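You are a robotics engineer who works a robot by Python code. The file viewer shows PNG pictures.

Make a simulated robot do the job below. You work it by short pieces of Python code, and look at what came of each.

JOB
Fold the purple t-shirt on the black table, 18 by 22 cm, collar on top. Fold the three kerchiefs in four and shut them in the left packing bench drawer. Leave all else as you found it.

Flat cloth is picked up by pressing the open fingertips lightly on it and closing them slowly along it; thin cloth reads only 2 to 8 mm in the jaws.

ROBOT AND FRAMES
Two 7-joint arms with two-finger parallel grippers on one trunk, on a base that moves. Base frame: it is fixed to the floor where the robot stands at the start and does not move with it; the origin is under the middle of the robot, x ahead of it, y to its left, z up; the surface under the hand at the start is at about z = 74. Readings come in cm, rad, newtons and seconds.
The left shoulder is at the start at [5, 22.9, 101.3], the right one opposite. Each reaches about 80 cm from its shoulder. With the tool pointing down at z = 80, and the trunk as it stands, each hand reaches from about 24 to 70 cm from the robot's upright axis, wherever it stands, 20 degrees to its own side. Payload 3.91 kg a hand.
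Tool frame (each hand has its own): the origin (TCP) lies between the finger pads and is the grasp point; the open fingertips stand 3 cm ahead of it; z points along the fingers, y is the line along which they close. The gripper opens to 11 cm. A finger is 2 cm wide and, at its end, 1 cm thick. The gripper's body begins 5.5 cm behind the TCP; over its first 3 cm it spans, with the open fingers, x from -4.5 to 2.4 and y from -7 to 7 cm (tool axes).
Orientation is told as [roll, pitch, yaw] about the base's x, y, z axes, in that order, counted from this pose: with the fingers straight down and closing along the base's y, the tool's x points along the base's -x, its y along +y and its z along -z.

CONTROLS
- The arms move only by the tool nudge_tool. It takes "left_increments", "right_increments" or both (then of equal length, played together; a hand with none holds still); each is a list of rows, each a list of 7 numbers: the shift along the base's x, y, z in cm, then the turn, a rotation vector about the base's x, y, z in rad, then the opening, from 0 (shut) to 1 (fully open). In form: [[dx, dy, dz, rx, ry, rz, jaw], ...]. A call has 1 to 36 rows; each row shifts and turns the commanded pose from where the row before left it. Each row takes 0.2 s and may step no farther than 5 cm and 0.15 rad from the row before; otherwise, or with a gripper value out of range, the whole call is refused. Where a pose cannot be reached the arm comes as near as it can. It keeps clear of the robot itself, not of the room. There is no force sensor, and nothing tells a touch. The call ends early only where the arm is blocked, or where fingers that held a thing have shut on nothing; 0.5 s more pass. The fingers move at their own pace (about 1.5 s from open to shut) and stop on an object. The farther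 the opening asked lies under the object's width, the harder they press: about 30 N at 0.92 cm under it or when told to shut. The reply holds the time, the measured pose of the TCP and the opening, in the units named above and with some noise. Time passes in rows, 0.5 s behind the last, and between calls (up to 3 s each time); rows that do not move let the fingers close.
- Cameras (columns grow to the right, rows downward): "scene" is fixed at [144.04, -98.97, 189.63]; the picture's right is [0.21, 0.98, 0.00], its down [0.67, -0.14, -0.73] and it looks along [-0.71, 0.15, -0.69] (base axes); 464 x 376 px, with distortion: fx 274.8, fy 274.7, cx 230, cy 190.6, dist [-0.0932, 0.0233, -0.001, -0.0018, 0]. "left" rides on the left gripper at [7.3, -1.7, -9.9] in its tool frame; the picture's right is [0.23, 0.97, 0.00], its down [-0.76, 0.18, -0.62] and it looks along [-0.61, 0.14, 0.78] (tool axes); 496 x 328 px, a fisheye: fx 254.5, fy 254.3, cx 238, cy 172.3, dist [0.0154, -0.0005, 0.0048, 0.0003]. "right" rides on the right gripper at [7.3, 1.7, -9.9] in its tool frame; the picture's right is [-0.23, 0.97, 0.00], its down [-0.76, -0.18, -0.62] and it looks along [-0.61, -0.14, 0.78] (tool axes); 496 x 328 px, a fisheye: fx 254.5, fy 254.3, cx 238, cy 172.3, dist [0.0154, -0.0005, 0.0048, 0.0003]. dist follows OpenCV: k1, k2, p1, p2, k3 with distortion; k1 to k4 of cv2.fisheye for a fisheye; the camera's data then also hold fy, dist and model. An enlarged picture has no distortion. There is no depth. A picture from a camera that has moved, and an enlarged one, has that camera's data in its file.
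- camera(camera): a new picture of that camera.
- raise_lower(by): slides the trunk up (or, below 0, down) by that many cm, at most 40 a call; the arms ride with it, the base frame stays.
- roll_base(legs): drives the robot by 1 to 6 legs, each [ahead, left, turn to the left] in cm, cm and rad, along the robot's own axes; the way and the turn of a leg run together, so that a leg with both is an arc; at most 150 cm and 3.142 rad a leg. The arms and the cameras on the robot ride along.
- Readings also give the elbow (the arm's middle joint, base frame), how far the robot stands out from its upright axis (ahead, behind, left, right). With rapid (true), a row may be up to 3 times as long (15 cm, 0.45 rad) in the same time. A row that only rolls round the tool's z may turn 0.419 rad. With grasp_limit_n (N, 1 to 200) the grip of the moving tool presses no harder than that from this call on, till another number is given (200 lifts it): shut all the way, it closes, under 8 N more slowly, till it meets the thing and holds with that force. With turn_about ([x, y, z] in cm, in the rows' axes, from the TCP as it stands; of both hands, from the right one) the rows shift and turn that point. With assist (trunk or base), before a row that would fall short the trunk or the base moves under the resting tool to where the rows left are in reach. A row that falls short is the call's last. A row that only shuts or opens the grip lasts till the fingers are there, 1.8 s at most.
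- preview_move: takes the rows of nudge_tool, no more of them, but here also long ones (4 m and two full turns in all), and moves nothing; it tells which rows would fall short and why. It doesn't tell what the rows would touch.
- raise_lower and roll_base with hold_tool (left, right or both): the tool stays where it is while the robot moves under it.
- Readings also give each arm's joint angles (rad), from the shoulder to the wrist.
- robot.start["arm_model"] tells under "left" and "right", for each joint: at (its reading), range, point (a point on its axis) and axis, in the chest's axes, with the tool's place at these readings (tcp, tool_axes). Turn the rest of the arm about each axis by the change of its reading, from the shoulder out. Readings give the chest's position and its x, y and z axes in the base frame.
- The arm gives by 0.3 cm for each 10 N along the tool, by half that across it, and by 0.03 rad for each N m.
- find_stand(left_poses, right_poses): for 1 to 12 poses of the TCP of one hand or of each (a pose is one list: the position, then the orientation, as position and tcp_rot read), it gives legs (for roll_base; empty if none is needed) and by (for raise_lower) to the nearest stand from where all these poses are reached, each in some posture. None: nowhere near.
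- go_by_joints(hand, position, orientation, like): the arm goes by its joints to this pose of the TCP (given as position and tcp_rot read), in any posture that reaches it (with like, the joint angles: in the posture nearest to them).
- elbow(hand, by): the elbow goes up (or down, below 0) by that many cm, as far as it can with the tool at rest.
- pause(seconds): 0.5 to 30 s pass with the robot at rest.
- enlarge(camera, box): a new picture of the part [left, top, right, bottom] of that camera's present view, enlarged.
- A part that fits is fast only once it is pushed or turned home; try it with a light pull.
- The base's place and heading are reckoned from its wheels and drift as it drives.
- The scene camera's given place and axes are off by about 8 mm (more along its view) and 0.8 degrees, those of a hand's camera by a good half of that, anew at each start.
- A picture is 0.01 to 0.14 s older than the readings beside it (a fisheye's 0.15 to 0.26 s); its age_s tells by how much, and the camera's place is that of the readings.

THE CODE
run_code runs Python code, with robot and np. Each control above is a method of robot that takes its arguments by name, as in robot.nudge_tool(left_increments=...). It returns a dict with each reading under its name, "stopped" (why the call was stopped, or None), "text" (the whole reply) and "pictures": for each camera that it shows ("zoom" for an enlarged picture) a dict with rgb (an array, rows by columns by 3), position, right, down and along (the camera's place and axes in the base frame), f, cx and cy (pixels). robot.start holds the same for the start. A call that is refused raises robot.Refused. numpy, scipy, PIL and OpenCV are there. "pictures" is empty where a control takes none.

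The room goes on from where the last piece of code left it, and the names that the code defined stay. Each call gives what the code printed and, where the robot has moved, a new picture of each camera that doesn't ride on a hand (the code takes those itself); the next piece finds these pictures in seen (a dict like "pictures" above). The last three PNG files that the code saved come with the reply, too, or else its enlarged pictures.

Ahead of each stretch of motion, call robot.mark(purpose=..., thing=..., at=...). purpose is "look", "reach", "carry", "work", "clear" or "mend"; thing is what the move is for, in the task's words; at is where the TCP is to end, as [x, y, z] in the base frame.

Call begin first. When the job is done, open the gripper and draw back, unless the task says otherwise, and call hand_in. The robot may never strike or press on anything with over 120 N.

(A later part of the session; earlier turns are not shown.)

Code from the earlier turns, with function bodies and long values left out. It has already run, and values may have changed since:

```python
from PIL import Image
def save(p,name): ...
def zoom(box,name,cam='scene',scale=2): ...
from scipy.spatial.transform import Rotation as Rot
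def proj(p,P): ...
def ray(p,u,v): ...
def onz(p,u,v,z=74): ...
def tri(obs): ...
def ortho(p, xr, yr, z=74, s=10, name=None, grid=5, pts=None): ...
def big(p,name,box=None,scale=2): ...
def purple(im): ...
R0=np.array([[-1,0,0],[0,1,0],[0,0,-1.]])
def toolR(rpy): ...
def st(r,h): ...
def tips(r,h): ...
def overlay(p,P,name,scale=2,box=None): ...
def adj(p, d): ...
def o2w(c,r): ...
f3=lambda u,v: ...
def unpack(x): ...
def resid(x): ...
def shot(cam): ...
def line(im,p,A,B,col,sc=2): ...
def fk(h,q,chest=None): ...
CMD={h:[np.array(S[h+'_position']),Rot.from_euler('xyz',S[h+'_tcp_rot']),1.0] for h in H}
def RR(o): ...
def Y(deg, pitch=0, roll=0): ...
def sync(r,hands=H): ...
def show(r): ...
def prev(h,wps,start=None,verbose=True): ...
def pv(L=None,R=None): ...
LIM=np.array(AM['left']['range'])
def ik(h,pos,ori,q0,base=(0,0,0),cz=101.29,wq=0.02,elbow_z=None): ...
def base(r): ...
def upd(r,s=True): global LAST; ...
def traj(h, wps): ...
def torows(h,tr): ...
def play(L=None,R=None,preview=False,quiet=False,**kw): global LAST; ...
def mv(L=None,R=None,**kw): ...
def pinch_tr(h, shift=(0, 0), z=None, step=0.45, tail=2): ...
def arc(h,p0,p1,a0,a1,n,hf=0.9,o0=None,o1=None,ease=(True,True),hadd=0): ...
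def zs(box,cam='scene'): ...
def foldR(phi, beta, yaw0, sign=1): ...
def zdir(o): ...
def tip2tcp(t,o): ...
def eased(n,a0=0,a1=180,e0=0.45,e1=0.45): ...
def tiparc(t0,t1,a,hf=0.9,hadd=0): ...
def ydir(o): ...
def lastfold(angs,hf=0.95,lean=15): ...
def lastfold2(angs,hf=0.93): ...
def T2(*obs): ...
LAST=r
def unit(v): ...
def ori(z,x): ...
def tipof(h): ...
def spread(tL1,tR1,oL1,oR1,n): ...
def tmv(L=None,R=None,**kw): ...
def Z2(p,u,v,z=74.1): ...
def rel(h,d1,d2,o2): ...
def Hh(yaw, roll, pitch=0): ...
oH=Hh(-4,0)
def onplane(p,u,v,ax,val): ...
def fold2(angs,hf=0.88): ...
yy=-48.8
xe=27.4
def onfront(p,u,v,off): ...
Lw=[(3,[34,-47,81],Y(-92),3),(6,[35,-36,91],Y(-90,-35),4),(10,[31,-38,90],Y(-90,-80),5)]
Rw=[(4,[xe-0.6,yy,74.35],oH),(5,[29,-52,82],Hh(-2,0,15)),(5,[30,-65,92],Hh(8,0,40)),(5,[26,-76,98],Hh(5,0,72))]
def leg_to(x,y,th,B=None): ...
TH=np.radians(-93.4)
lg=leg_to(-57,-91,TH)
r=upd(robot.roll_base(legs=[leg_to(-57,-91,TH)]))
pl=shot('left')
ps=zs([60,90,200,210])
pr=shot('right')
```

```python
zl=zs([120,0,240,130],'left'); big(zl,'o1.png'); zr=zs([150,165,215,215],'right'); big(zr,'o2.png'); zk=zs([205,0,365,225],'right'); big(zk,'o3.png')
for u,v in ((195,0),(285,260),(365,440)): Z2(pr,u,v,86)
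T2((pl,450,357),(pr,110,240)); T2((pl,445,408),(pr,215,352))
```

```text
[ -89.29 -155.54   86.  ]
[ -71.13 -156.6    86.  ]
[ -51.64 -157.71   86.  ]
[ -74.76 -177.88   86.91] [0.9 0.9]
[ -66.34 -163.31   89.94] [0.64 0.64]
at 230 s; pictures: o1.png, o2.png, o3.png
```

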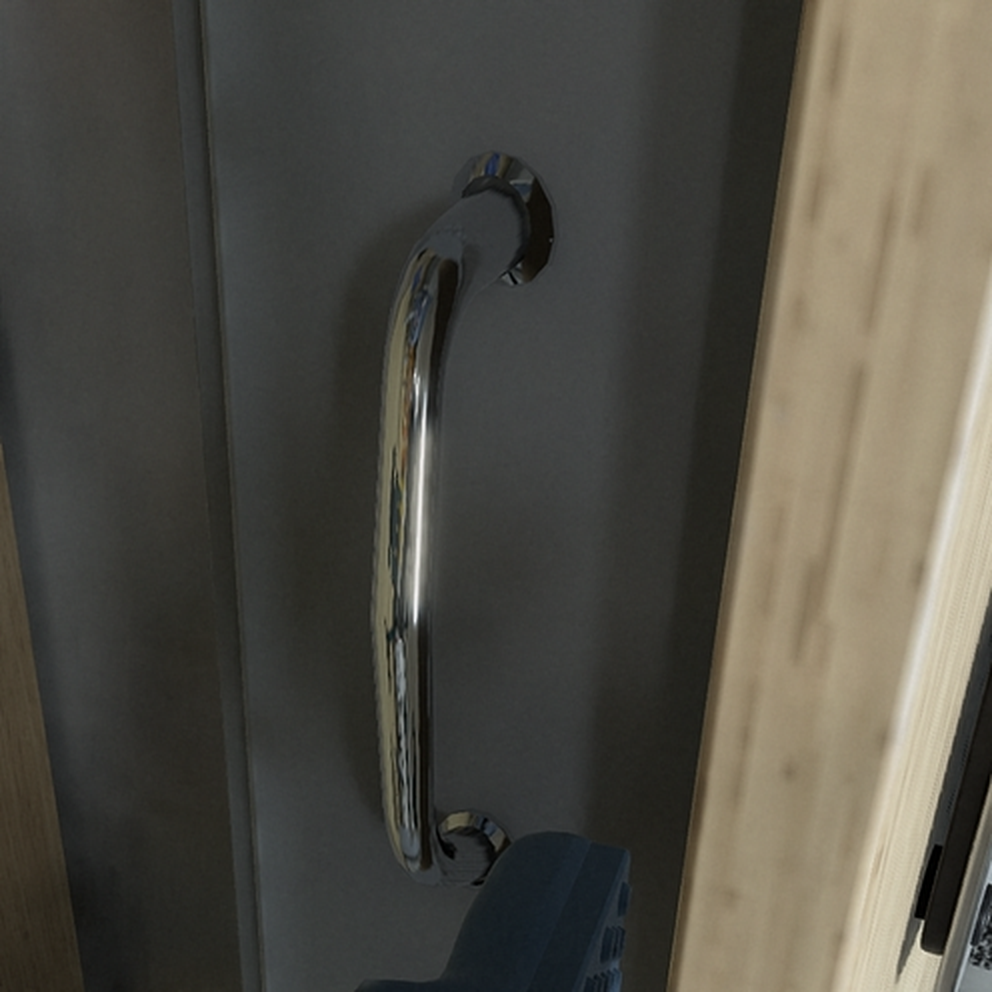

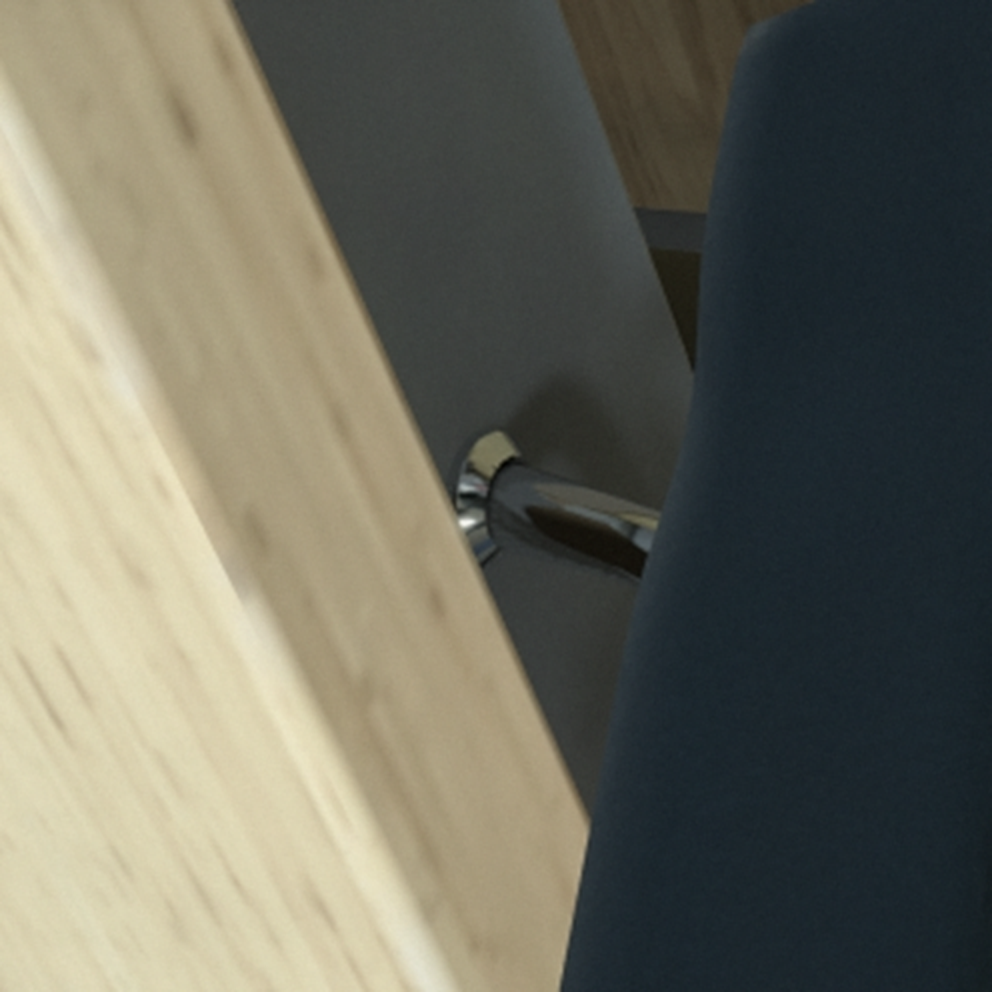

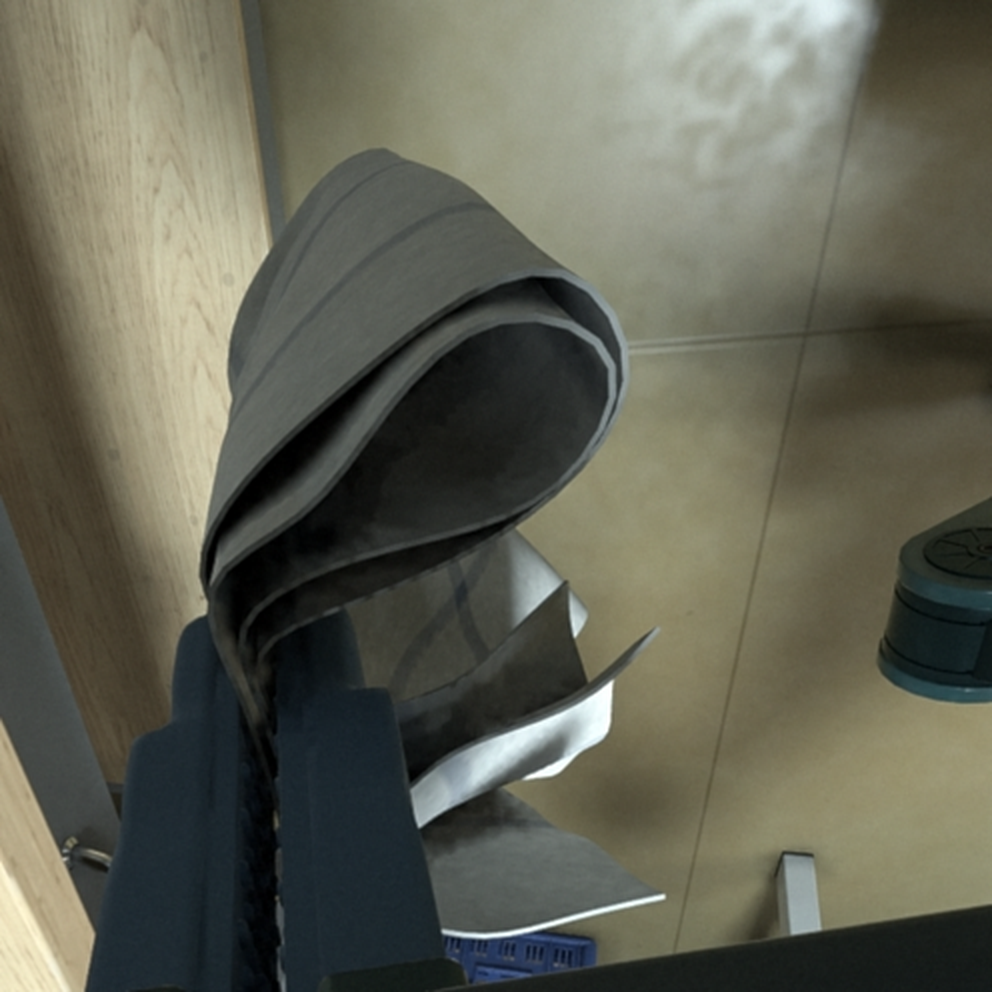

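```python
F=T2((zl,475,848),(zr,485,497))
Bn=base(LAST); fw=np.array([np.cos(TH),np.sin(TH),0]); lf=np.array([-np.sin(TH),np.cos(TH),0])
def onpl(p,u,v,P0,n):
    d=ray(p,u/2-.25,v/2-.25); o=np.asarray(p['position']); X=o+d*((np.array(P0)-o)@n)/(d@n); print(X.round(2)); return X
F2=onpl(zl,503,220,F,fw); zz=np.array([0,0,1.])
Hm=onpl(zl,404,560,F,zz); onpl(zl,408,350,F,zz); onpl(zl,408,800,F,zz); onpl(zl,238,600,F,fw)
```

```text
[ -50.62 -162.77   77.88] [0.08 0.08]
[ -37.98 -163.52   78.08]
[ -43.14 -159.64   77.88]
[ -39.69 -159.98   77.88]
[ -48.   -159.56   77.88]
[ -46.34 -163.02   72.31]
at 230 s; pictures: none, as the robot has not moved
```

```python
def line2(p1,a1,b1,p2,a2,b2,x):
    def pln(p,a,b):
        n=np.cross(ray(p,a[0]/2,a[1]/2),ray(p,b[0]/2,b[1]/2)); return n,n@p['position']
    n1,c1=pln(p1,a1,b1); n2,c2=pln(p2,a2,b2); X=np.linalg.solve(np.array([n1,n2,[1,0,0]]),[c1,c2,x]); print(X.round(2),unit(np.cross(n1,n2))); return X
line2(zl,(985,330),(845,990),zr,(0,90),(420,950),-44); line2(zl,(805,0),(672,990),zr,(232,0),(588,825),-44); line2(zl,(203,0),(262,990),zr,(555,0),(693,372),-44)
def HB(pitch=0,roll=0,yaw=0): return Hh(np.degrees(TH)+yaw,roll,pitch)
oHL=HB(0,-180); print((oHL.as_matrix()@R0).round(2), np.degrees((oHL*CMD['left'][1].inv()).magnitude()))
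```

```text
[ -44.   -157.47   88.03] [-0.997  0.071  0.008]
[ -44.   -157.44   84.62] [-0.998  0.057 -0.   ]
[ -44.   -162.66   72.66] [-0.999  0.024 -0.029]
[[ 1.   -0.   -0.06]
 [-0.06  0.   -1.  ]
 [ 0.    1.    0.  ]] 10.302201941371363
at 230 s; pictures: none, as the robot has not moved
```

```python
Hc=np.array([-44.2,-159.55,78.0])
for sh in (0,7,12):
    d=lf*sh; print(sh)
    tmv(L=[(8,Hc+d-fw*6,oHL,4.5),(4,Hc+d+fw*1.7,oHL),(16,Hc+d+fw*1.7-fw*33,oHL)],preview=True)
```

```text
0
preview: every row is in reach
left 28 rows; max step 2.78 cm 0.022 rad
7
preview: every row is in reach
left 28 rows; max step 2.78 cm 0.022 rad
12
preview: every row is in reach
left 28 rows; max step 2.89 cm 0.022 rad
at 230 s; pictures: scene
```

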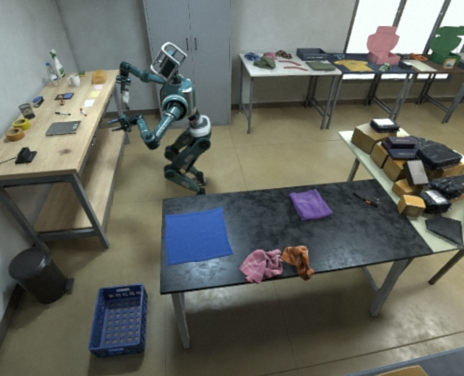

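```python
def YB(yaw,pitch=0,roll=0): return Rot.from_euler('z',TH)*Y(yaw,pitch,roll)
def rel2w(f,l,z,B=None):
    B=base(LAST) if B is None else B; return np.array([B[0],B[1],0])+fw*f+lf*l+[0,0,z]
robot.mark(purpose='reach',thing='left packing bench drawer, handle',at=(Hc-fw*1.3).tolist())
Lw=[(8,Hc-fw*6,oHL,4.5),(5,Hc+fw*1.7,oHL,4.2)]
Rw=[(13,rel2w(50,-14,103),YB(35,-15))]
r=tmv(L=Lw,R=Rw,preview=True)
if 'short' not in r['text']:
    tmv(L=Lw,R=Rw); zl=zs([120,20,360,220],'left'); big(zl,'o1.png'); pr=shot('right'); big(pr,'o2.png')
```

```text
preview: every row is in reach
left 13 rows; max step 2.56 cm 0.022 rad
right 13 rows; max step 0.73 cm 0.080 rad
t=234.0 stop=None base=[-56.95, -91.02, -1.623]
  l p=[-44.03, -158.24, 78.0] rpy=[90.2, 0.0, 176.7] w=4.14 dcmd=[0.09, 0.01, 0.0]
  r p=[-73.83, -139.38, 105.95] rpy=[-8.6, -12.0, -57.4] w=0.32 dcmd=[0.05, -0.06, 0.05]
at 234 s; pictures: scene, o1.png, o2.png
```

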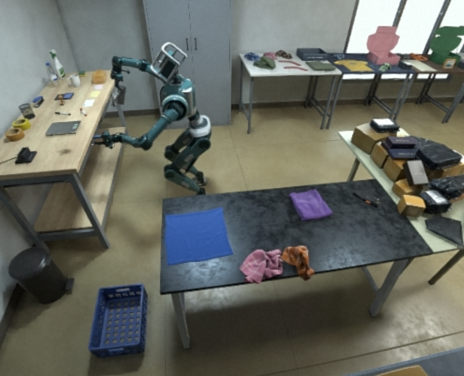

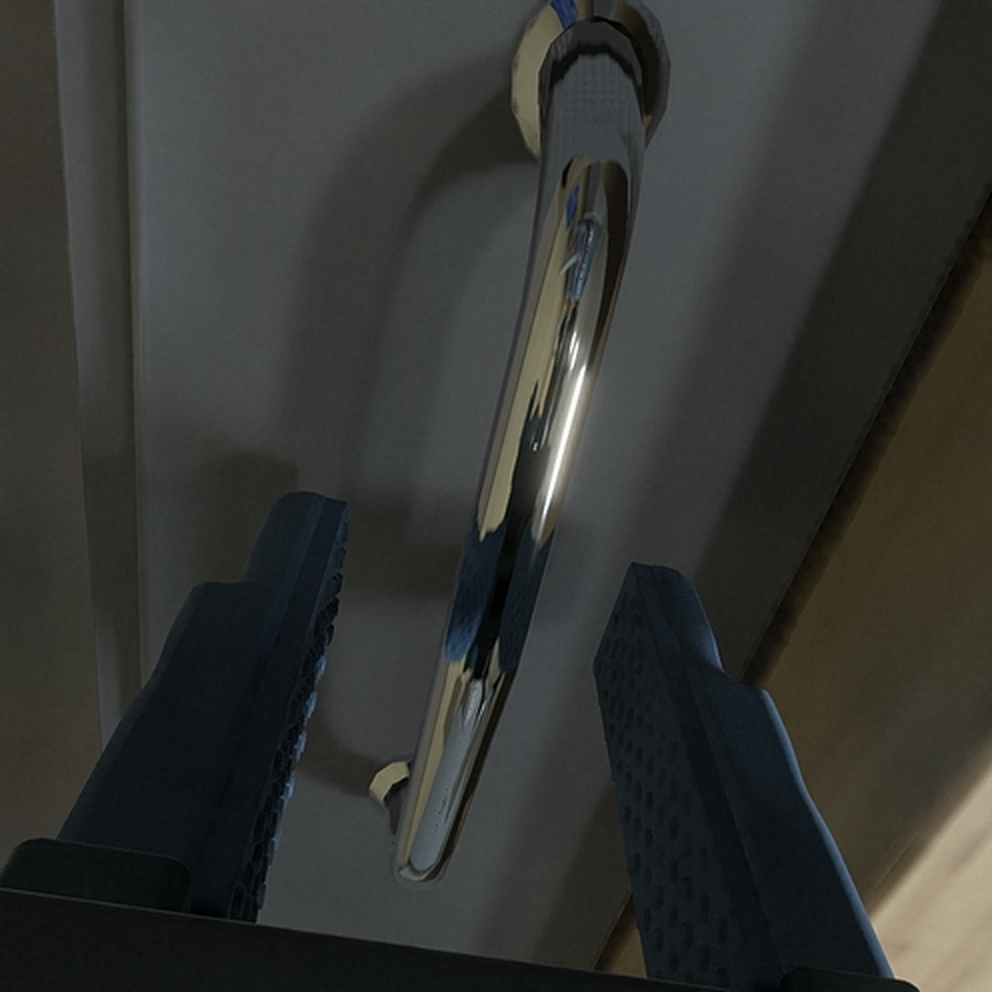

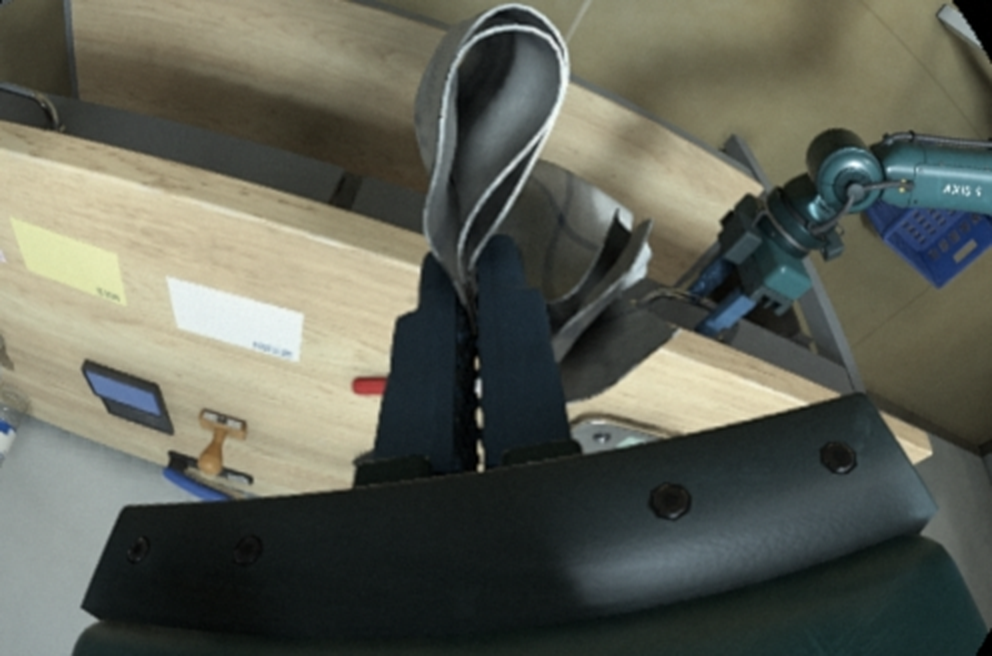

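```python
g0=Hc+fw*1.7+[0,0,0.1]
tmv(L=[(3,g0,oHL,1.5),(1,g0,oHL,0),(1,g0,oHL,0)])
robot.mark(purpose='work',thing='left packing bench drawer, pull it open',at=(g0-fw*36).tolist())
r=tmv(L=[(5,g0-fw*4,oHL)])
pr=shot('right'); big(pr,'o2.png')
```

```text
t=236.2 stop=None base=[-56.95, -91.02, -1.623]
  l p=[-44.03, -158.24, 78.01] rpy=[90.1, 0.1, 176.7] w=1.13 dcmd=[0.09, 0.01, -0.09]
  r p=[-73.82, -139.39, 105.94] rpy=[-8.6, -12.0, -57.4] w=0.32 dcmd=[0.06, -0.07, 0.04]
t=237.6 stop=None base=[-56.95, -91.02, -1.623]
  l p=[-43.81, -154.48, 78.03] rpy=[90.0, 0.1, 176.7] w=1.13 dcmd=[0.08, -0.22, -0.07]
  r p=[-73.8, -139.37, 105.86] rpy=[-8.6, -11.9, -57.4] w=0.32 dcmd=[0.08, -0.05, -0.04]
at 238 s; pictures: scene, o2.png
```

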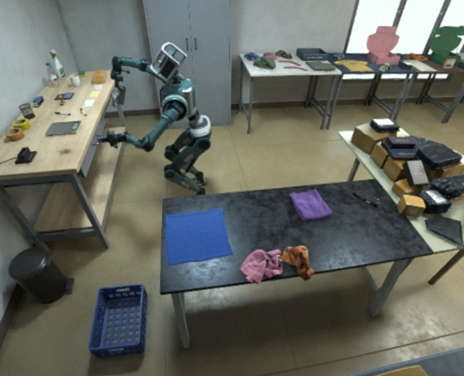

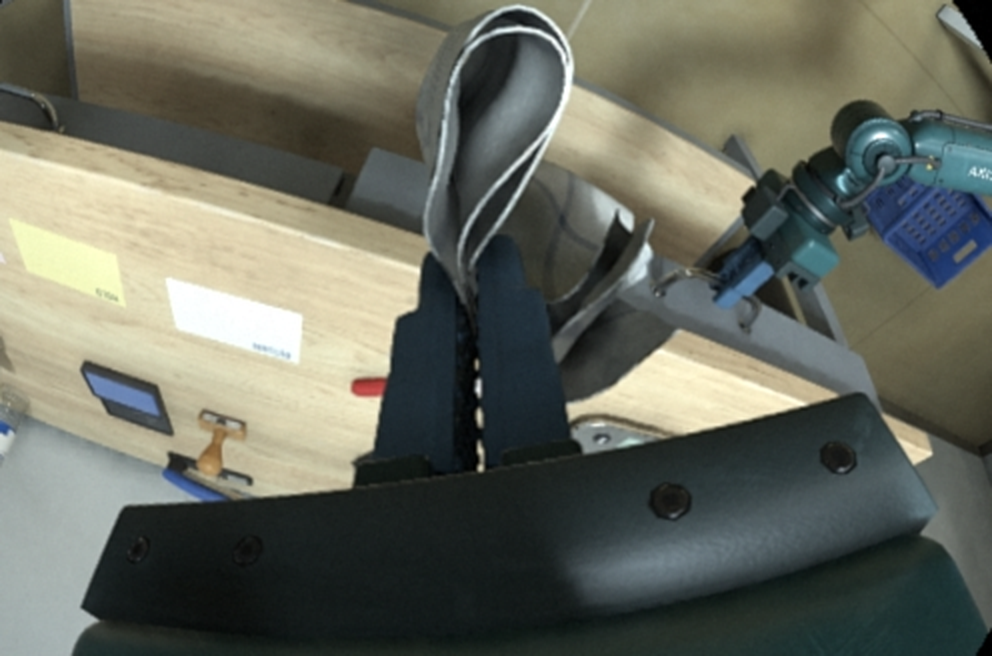

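```python
r=tmv(L=[(12,g0-fw*27+[0,0,-0.05],oHL)])
pr=shot('right'); big(pr,'o2.png'); ps=zs([50,90,170,200]); big(ps,'o1.png')
```

```text
t=240.4 stop=None base=[-56.95, -91.02, -1.623]
  l p=[-42.5, -131.4, 77.96] rpy=[90.0, 0.1, 176.7] w=1.13 dcmd=[0.02, -0.1, -0.09]
  r p=[-73.81, -139.37, 105.86] rpy=[-8.6, -11.9, -57.4] w=0.32 dcmd=[0.07, -0.05, -0.04]
at 240 s; pictures: scene, o2.png, o1.png
```

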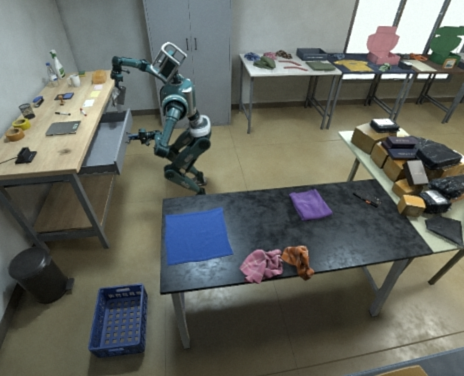

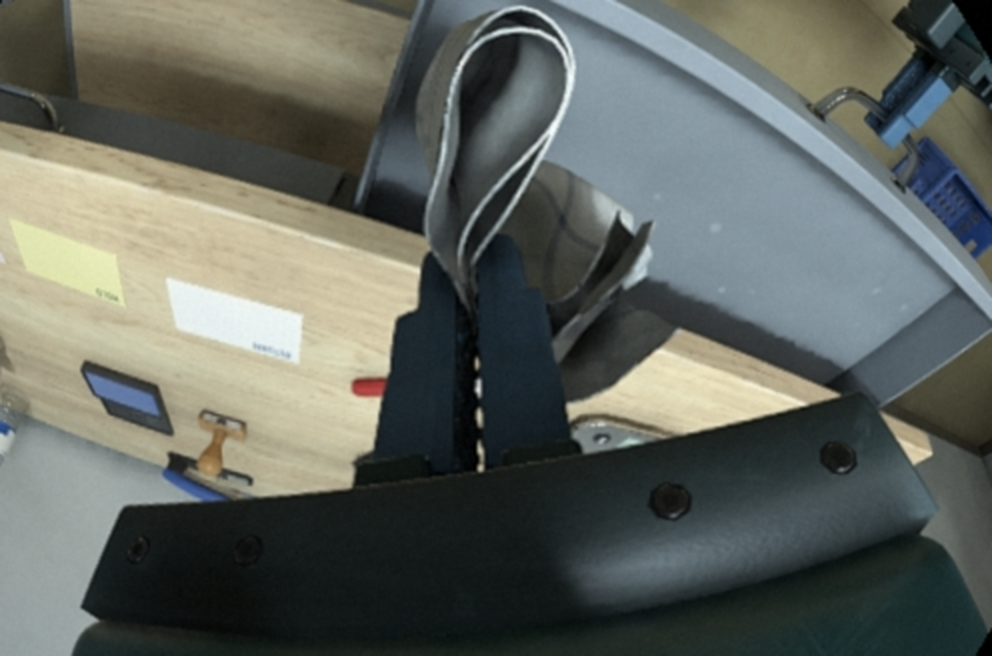

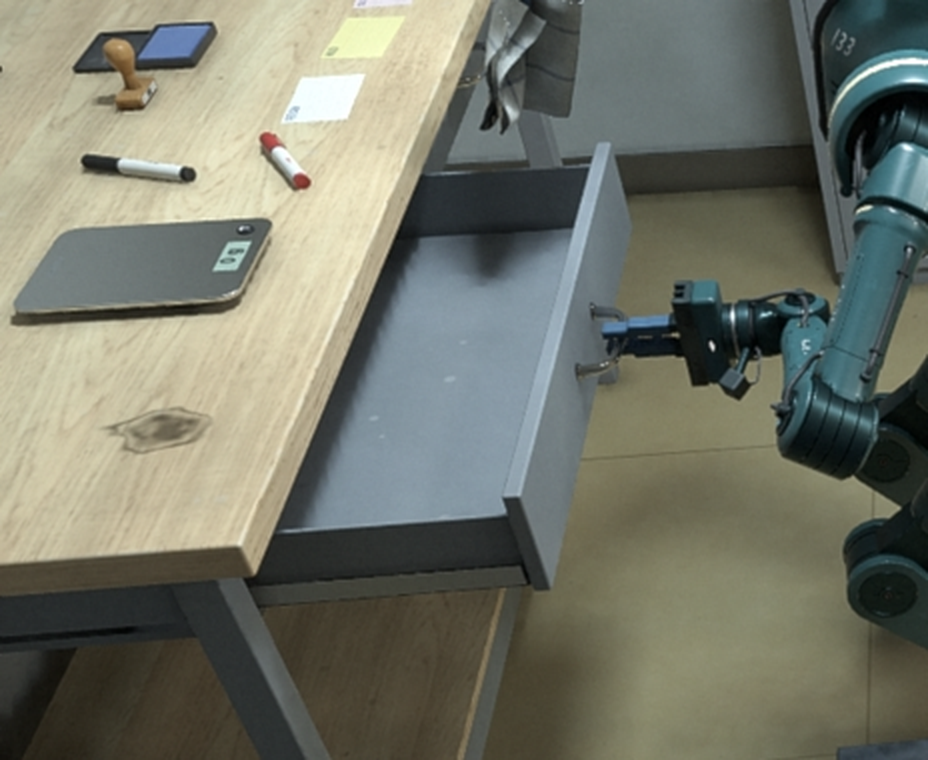

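```python
g1=g0-fw*33+[0,0,-0.05]
r=tmv(L=[(7,g1,oHL)])
dev=np.array(r['left_position'])-CMD['left'][0]; print(dev@fw)
Lw=[(3,g1,oHL,4),(4,g1-fw*3.6+lf*3,oHL,4),(5,g1-fw*3+lf*9+[0,0,10],HB(25,-180),4),(7,rel2w(50,22,97),YB(-75,-15),3)]
r=tmv(L=Lw,preview=True)
```

```text
t=242.3 stop=None base=[-56.95, -91.02, -1.623]
  l p=[-42.19, -125.51, 77.94] rpy=[90.1, 0.1, 176.7] w=1.13 dcmd=[-0.02, -0.2, -0.11]
  r p=[-73.8, -139.38, 105.86] rpy=[-8.6, -11.9, -57.4] w=0.32 dcmd=[0.08, -0.06, -0.04]
0.20071044658734108
preview: left hand would fall short: row 5, 6, 7, 9, 10, 11, 12, 13, 14, 15, 16, 17, 18 (row 5: the arm would meet the robot's body; short by 1.4 cm and 0.0 rad; another posture of the arm reaches the last pose; with assist the robot looks for a place from which the rows are in reach)
left 19 rows; max step 4.01 cm 0.130 rad
at 242 s; pictures: scene
```

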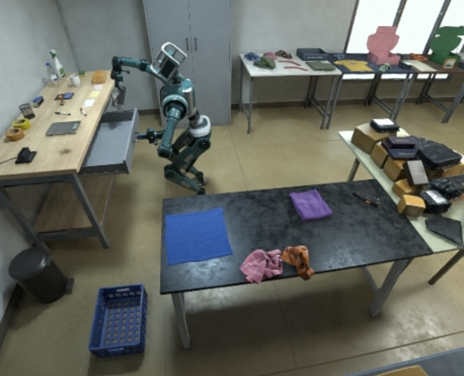

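```python
Lw=[(3,g1,oHL,4),(5,g1-fw*3.3+lf*3,HB(0,-180,-28),4),(5,g1-fw*3+lf*9+[0,0,11],HB(25,-180,-28),4),(8,rel2w(50,22,97),YB(-80,-15),3)]
r=tmv(L=Lw,preview=True)
if 'short' not in r['text']:
    robot.mark(purpose='clear',thing='left packing bench drawer, handle',at=rel2w(49,22,100).tolist())
    tmv(L=Lw); pl=shot('left'); big(pl,'o1.png'); pr=shot('right'); big(pr,'o2.png'); ps=zs([90,65,160,135]); big(ps,'o3.png')
```

```text
preview: left hand would fall short: row 10, 11, 12, 13, 14, 15, 16, 17, 18, 19, 20, 21 (row 10: joint 4 at its end (1 is at the shoulder); short by 1.7 cm and 0.052 rad; another posture of the arm reaches the last pose; with assist the robot looks for a place from which the rows are in reach)
left 21 rows; max step 3.56 cm 0.134 rad
at 242 s; pictures: scene
```

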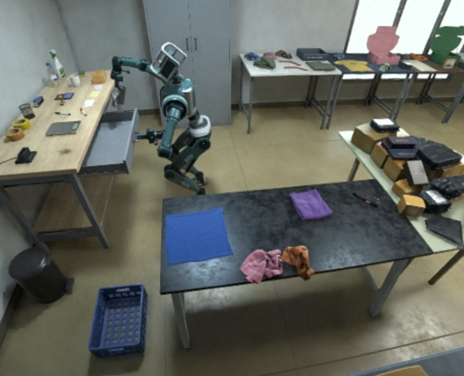

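```python
Lw=[(3,g1,oHL,4),(5,g1-fw*3.3+lf*3,HB(0,-180,-28),4),(4,rel2w(33,33,82),HB(15,-180,-35),4),(4,rel2w(37,36,92),HB(45,-180,-25),4),(6,rel2w(50,24,96),YB(-85,-12),3)]
r=tmv(L=Lw,preview=True)
if 'short' not in r['text']:
    robot.mark(purpose='clear',thing='left packing bench drawer, handle',at=rel2w(49,24,99).tolist())
    tmv(L=Lw); pl=shot('left'); big(pl,'o1.png'); pr=shot('right'); big(pr,'o2.png'); ps=zs([90,65,160,135]); big(ps,'o3.png')
```

```text
preview: left hand would fall short: row 16, 17, 18, 19, 20, 21, 22 (row 16: joint 2, 7 at its end (1 is at the shoulder); short by 0.6 cm and 0.035 rad; another posture of the arm reaches the last pose; with assist the robot looks for a place from which the rows are in reach)
left 22 rows; max step 4.40 cm 0.138 rad
at 242 s; pictures: scene
```

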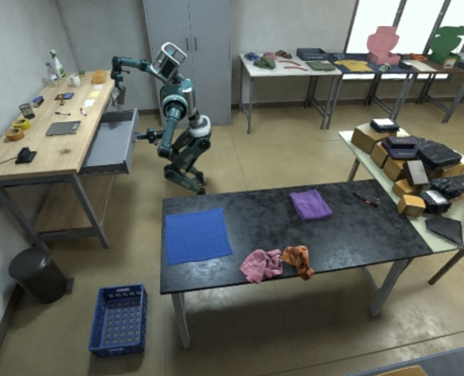

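```python
import inspect
print(CMD)
pS=shot('scene'); pL=shot('left'); pR=shot('right')
big(pS,'s.png'); big(pL,'l.png'); big(pR,'r.png')
```

```text
{'left': [array([ -42.166, -125.31 ,   78.05 ]), Rotation.from_matrix(array([[-0.998, -0.   ,  0.059],
                            [ 0.059,  0.   ,  0.998],
                            [-0.   ,  1.   , -0.   ]])), 0.0], 'right': [array([ -73.885, -139.317,  105.898]), Rotation.from_matrix(array([[ 0.526,  0.851,  0.015],
                            [-0.824,  0.504,  0.258],
                            [ 0.212, -0.148,  0.966]])), 0.0]}
at 242 s; pictures: s.png, l.png, r.png
```

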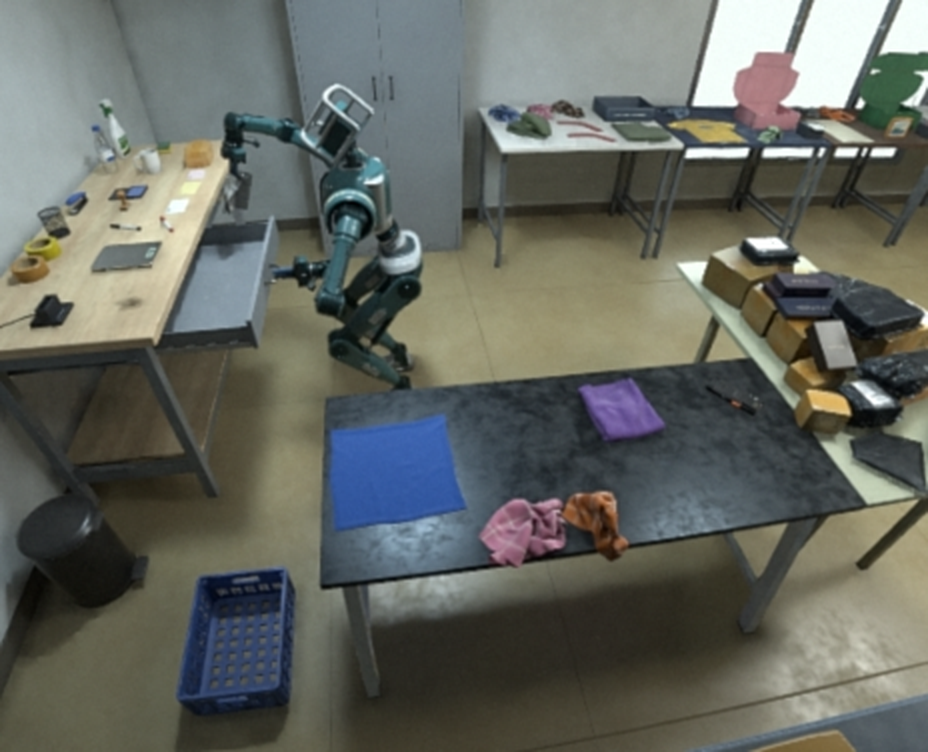

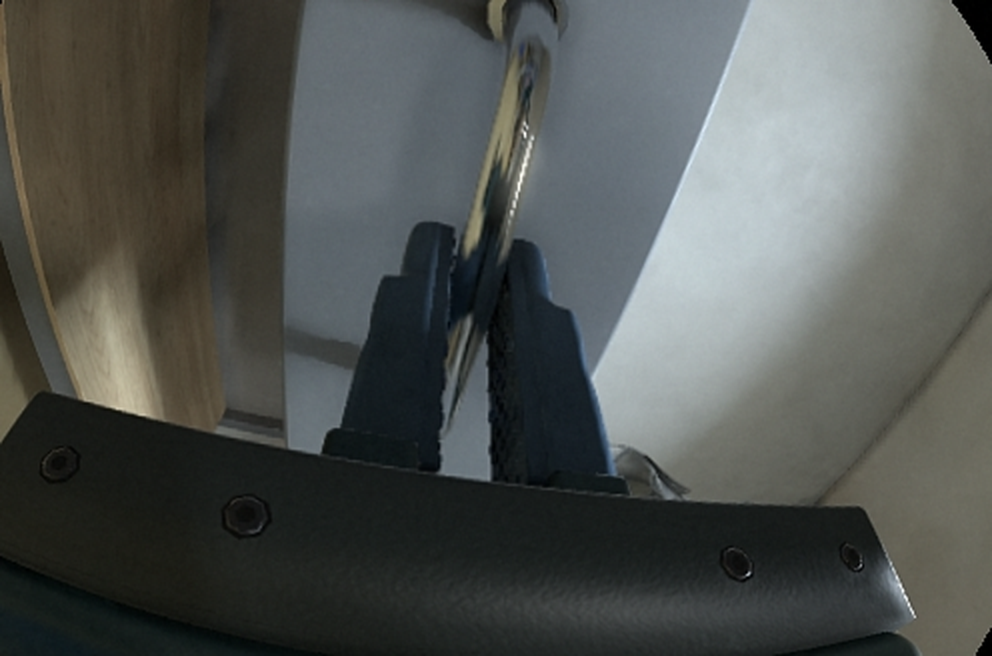

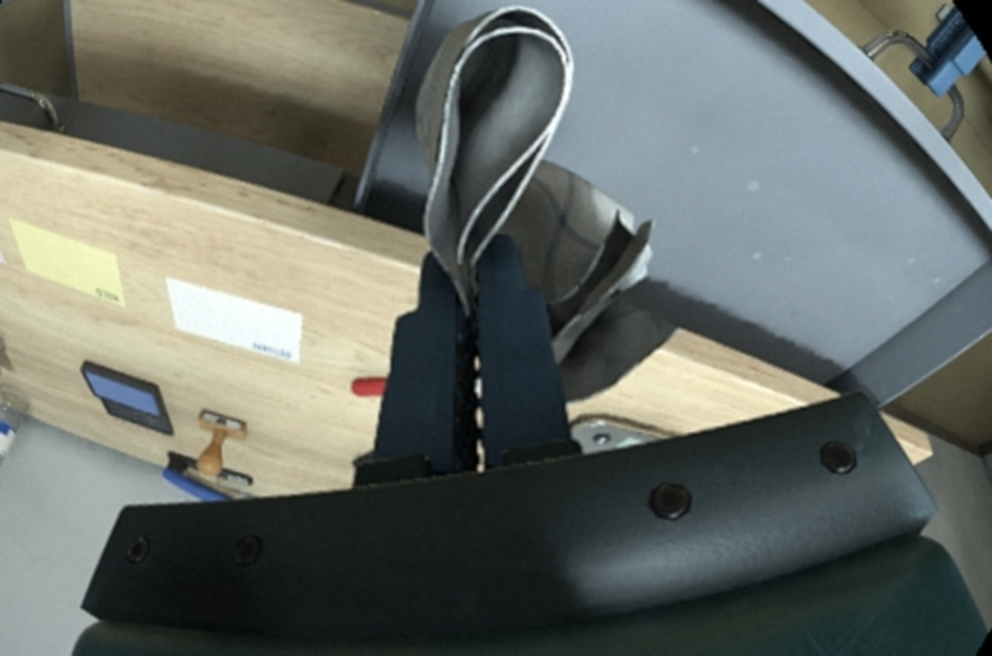

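```python
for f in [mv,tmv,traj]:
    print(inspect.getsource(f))
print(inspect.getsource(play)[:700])
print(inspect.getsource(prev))
print(LAST['text'])
print(LIM)
z1=zs([90,50,170,150]); big(z1,'z1.png',scale=2)
```

```text
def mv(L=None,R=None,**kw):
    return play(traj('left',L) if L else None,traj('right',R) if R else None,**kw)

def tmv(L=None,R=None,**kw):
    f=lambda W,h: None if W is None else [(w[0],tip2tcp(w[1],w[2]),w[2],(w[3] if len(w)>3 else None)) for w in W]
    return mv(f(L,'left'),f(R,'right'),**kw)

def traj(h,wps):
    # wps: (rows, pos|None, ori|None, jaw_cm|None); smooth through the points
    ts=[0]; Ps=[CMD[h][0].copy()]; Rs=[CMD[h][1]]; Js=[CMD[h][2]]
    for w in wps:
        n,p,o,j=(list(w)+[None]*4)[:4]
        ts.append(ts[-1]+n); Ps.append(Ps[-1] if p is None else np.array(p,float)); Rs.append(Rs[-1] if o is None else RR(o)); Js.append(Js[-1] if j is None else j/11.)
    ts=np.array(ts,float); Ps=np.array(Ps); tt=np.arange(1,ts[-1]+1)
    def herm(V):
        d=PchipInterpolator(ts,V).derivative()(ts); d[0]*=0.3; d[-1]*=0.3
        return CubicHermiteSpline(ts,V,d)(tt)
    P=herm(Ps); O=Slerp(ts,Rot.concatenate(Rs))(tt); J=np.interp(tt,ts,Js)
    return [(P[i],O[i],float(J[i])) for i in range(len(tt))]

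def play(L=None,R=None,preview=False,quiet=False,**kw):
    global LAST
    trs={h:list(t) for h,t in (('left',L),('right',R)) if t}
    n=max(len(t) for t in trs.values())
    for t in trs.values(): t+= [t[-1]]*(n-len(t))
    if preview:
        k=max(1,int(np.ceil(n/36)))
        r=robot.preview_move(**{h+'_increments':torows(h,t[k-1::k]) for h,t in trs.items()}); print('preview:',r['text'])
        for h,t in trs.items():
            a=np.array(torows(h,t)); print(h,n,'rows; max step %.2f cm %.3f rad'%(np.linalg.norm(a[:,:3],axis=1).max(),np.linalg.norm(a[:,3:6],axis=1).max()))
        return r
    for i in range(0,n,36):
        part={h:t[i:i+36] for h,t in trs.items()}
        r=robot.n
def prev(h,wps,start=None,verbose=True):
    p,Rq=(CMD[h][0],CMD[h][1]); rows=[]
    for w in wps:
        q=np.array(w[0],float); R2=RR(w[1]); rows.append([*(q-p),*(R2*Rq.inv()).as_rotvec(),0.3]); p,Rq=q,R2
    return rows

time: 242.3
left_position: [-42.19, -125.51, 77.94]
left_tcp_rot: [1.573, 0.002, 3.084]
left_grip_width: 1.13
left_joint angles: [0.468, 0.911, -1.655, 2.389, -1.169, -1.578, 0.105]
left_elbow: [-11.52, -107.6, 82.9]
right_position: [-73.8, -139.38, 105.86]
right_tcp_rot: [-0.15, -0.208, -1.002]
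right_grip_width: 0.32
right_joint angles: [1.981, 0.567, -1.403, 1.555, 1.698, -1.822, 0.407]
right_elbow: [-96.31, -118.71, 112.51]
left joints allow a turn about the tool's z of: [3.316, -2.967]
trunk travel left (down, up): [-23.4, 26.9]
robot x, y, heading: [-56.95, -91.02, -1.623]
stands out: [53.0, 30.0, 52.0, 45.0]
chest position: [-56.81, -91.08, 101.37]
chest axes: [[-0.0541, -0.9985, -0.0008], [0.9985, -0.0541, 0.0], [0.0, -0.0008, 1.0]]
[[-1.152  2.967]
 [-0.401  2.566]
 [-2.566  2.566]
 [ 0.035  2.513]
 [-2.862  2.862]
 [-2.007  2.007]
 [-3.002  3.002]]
at 242 s; pictures: z1.png
```

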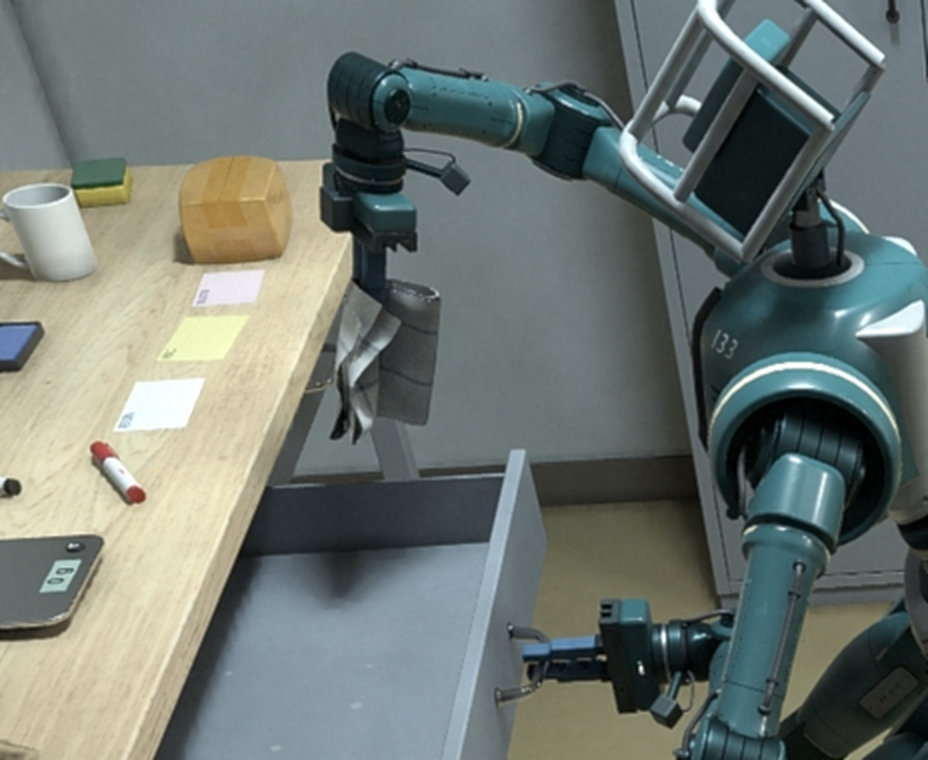

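```python
pR0=pR
B0=base(LAST)
Wp=[(5,rel2w(51.5,0,98),YB(12,-5,14),0),(5,rel2w(52,9,91),YB(0,0,32),0),(4,rel2w(52,9,86),YB(0,0,44),0),(4,rel2w(52,6,80.5),YB(0,0,50),0),(4,rel2w(52,2.5,76),YB(0,0,52),0)]
r=tmv(R=Wp,preview=True)
q=LAST['right_joint angles']
for w in Wp:
    q,e,el=ik('right',tip2tcp(w[1],w[2]),w[2],q,base=B0); print(q.round(2),round(e,2),el.round(1))
```

```text
preview: every row is in reach
right 22 rows; max step 3.46 cm 0.107 rad
[ 1.84  0.28 -1.39  1.3   1.8  -1.63  0.88] 0.0 [ 34.1 -29.6   8.4]
[ 1.61  0.21 -1.36  1.26  1.81 -1.31  1.05] 0.0 [ 35.7 -27.4   1.7]
[ 1.42  0.32 -1.32  1.37  1.8  -1.09  0.96] 0.0 [ 34.7 -30.9  -4.1]
[ 1.24  0.43 -1.29  1.42  1.83 -0.98  0.79] 0.0 [ 32.6 -34.2  -8.8]
[ 1.13  0.51 -1.26  1.42  1.87 -0.95  0.62] 0.0 [ 30.5 -36.4 -11.5]
at 242 s; pictures: scene
```

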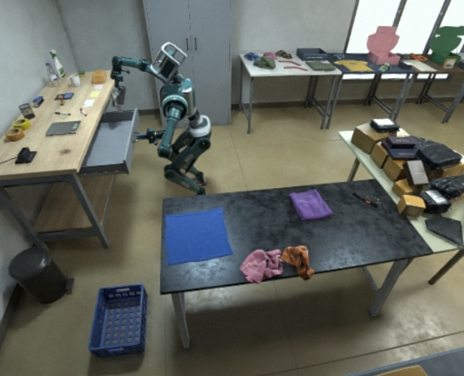

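```python
robot.mark(purpose='carry',thing='white kerchief',at=[float(v) for v in tip2tcp(Wp[-1][1],Wp[-1][2])])
r=tmv(R=Wp[:2])
print(r['right_joint angles'],r['right_elbow'])
pR1=shot('right'); big(pR1,'r.png')
z1=zs([90,70,170,160]); big(z1,'z1.png',scale=2)
```

```text
t=244.8 stop=None base=[-56.95, -91.02, -1.623]
  l p=[-42.19, -125.46, 77.94] rpy=[90.0, 0.1, 176.7] w=1.13 dcmd=[-0.02, -0.15, -0.11]
  r p=[-52.56, -143.42, 93.55] rpy=[32.3, 0.0, -93.6] w=0.32 dcmd=[0.08, -0.05, 0.01]
[1.614, 0.211, -1.363, 1.262, 1.819, -1.297, 1.052] [-86.18, -125.2, 103.19]
at 246 s; pictures: scene, r.png, z1.png
```

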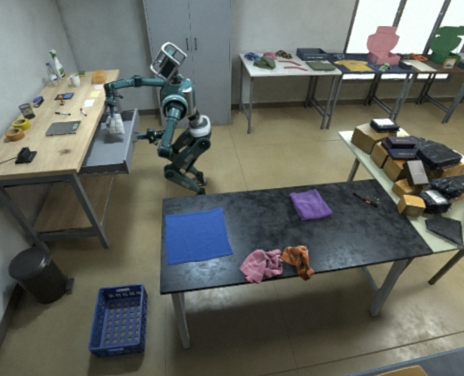

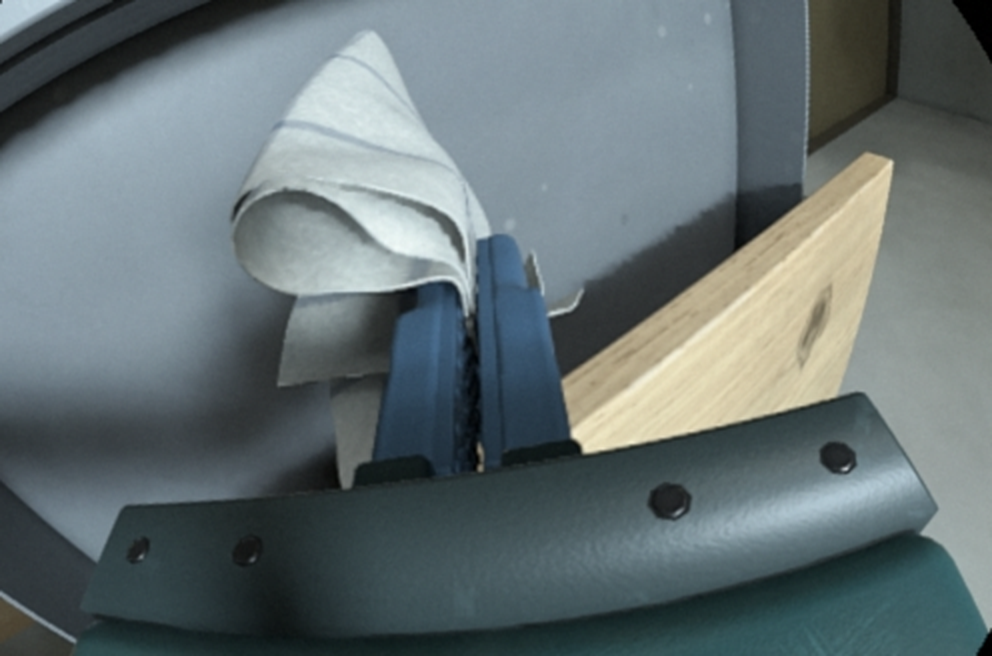

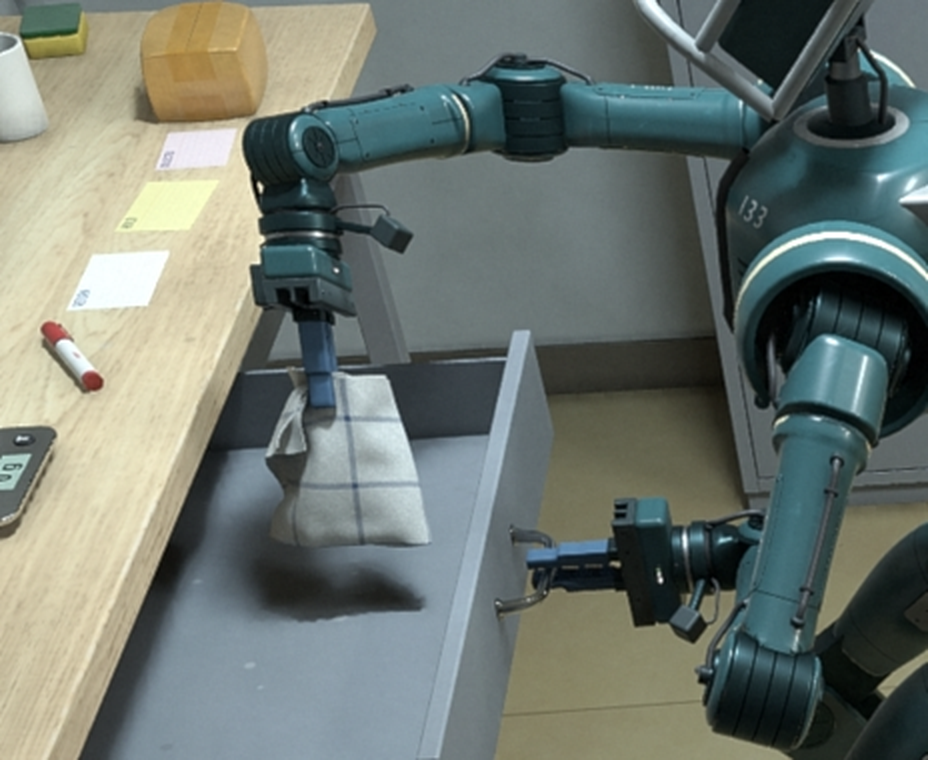

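```python
def w2rel(P,B=None):
    B=base(LAST) if B is None else B; d=np.array(P)-[B[0],B[1],0]; return np.array([d@fw,d@lf,d[2]])
for uv in [(754,187),(695,149),(756,256),(878,223),(838,250)]:
    print('0',uv,w2rel(onz(pR0,uv[0]/2-.25,uv[1]/2-.25,74)).round(1))
for uv in [(509,225),(545,187),(662,32),(708,19),(690,87),(625,218)]:
    print('1',uv,w2rel(onz(pR1,uv[0]/2-.25,uv[1]/2-.25,74)).round(1))
from PIL import ImageOps
im=Image.fromarray(np.asarray(pR0['rgb']).astype(np.uint8)).crop((320,40,480,170)).resize((960,780),Image.BICUBIC)
a=np.asarray(im).astype(float); a=np.clip((a-110)*3+100,0,255); Image.fromarray(a.astype(np.uint8)).save('a.png')
im=Image.fromarray(np.asarray(pR1['rgb']).astype(np.uint8)).crop((230,0,390,130)).resize((960,780),Image.BICUBIC)
a=np.asarray(im).astype(float); a=np.clip((a-110)*3+100,0,255); Image.fromarray(a.astype(np.uint8)).save('b.png')
```

```text
0 (754, 187) [54.5 13.  74. ]
0 (695, 149) [54.3  5.5 74. ]
0 (756, 256) [61.  19.5 74. ]
0 (878, 223) [49.7 28.7 74. ]
0 (838, 250) [55.1 27.5 74. ]
1 (509, 225) [60.7 20.3 74. ]
1 (545, 187) [59.2 24.  74. ]
1 (662, 32) [50.3 38.7 74. ]
1 (708, 19) [49.9 45.6 74. ]
1 (690, 87) [55.7 41.8 74. ]
1 (625, 218) [65.  31.7 74. ]
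at 246 s; pictures: a.png, b.png
```

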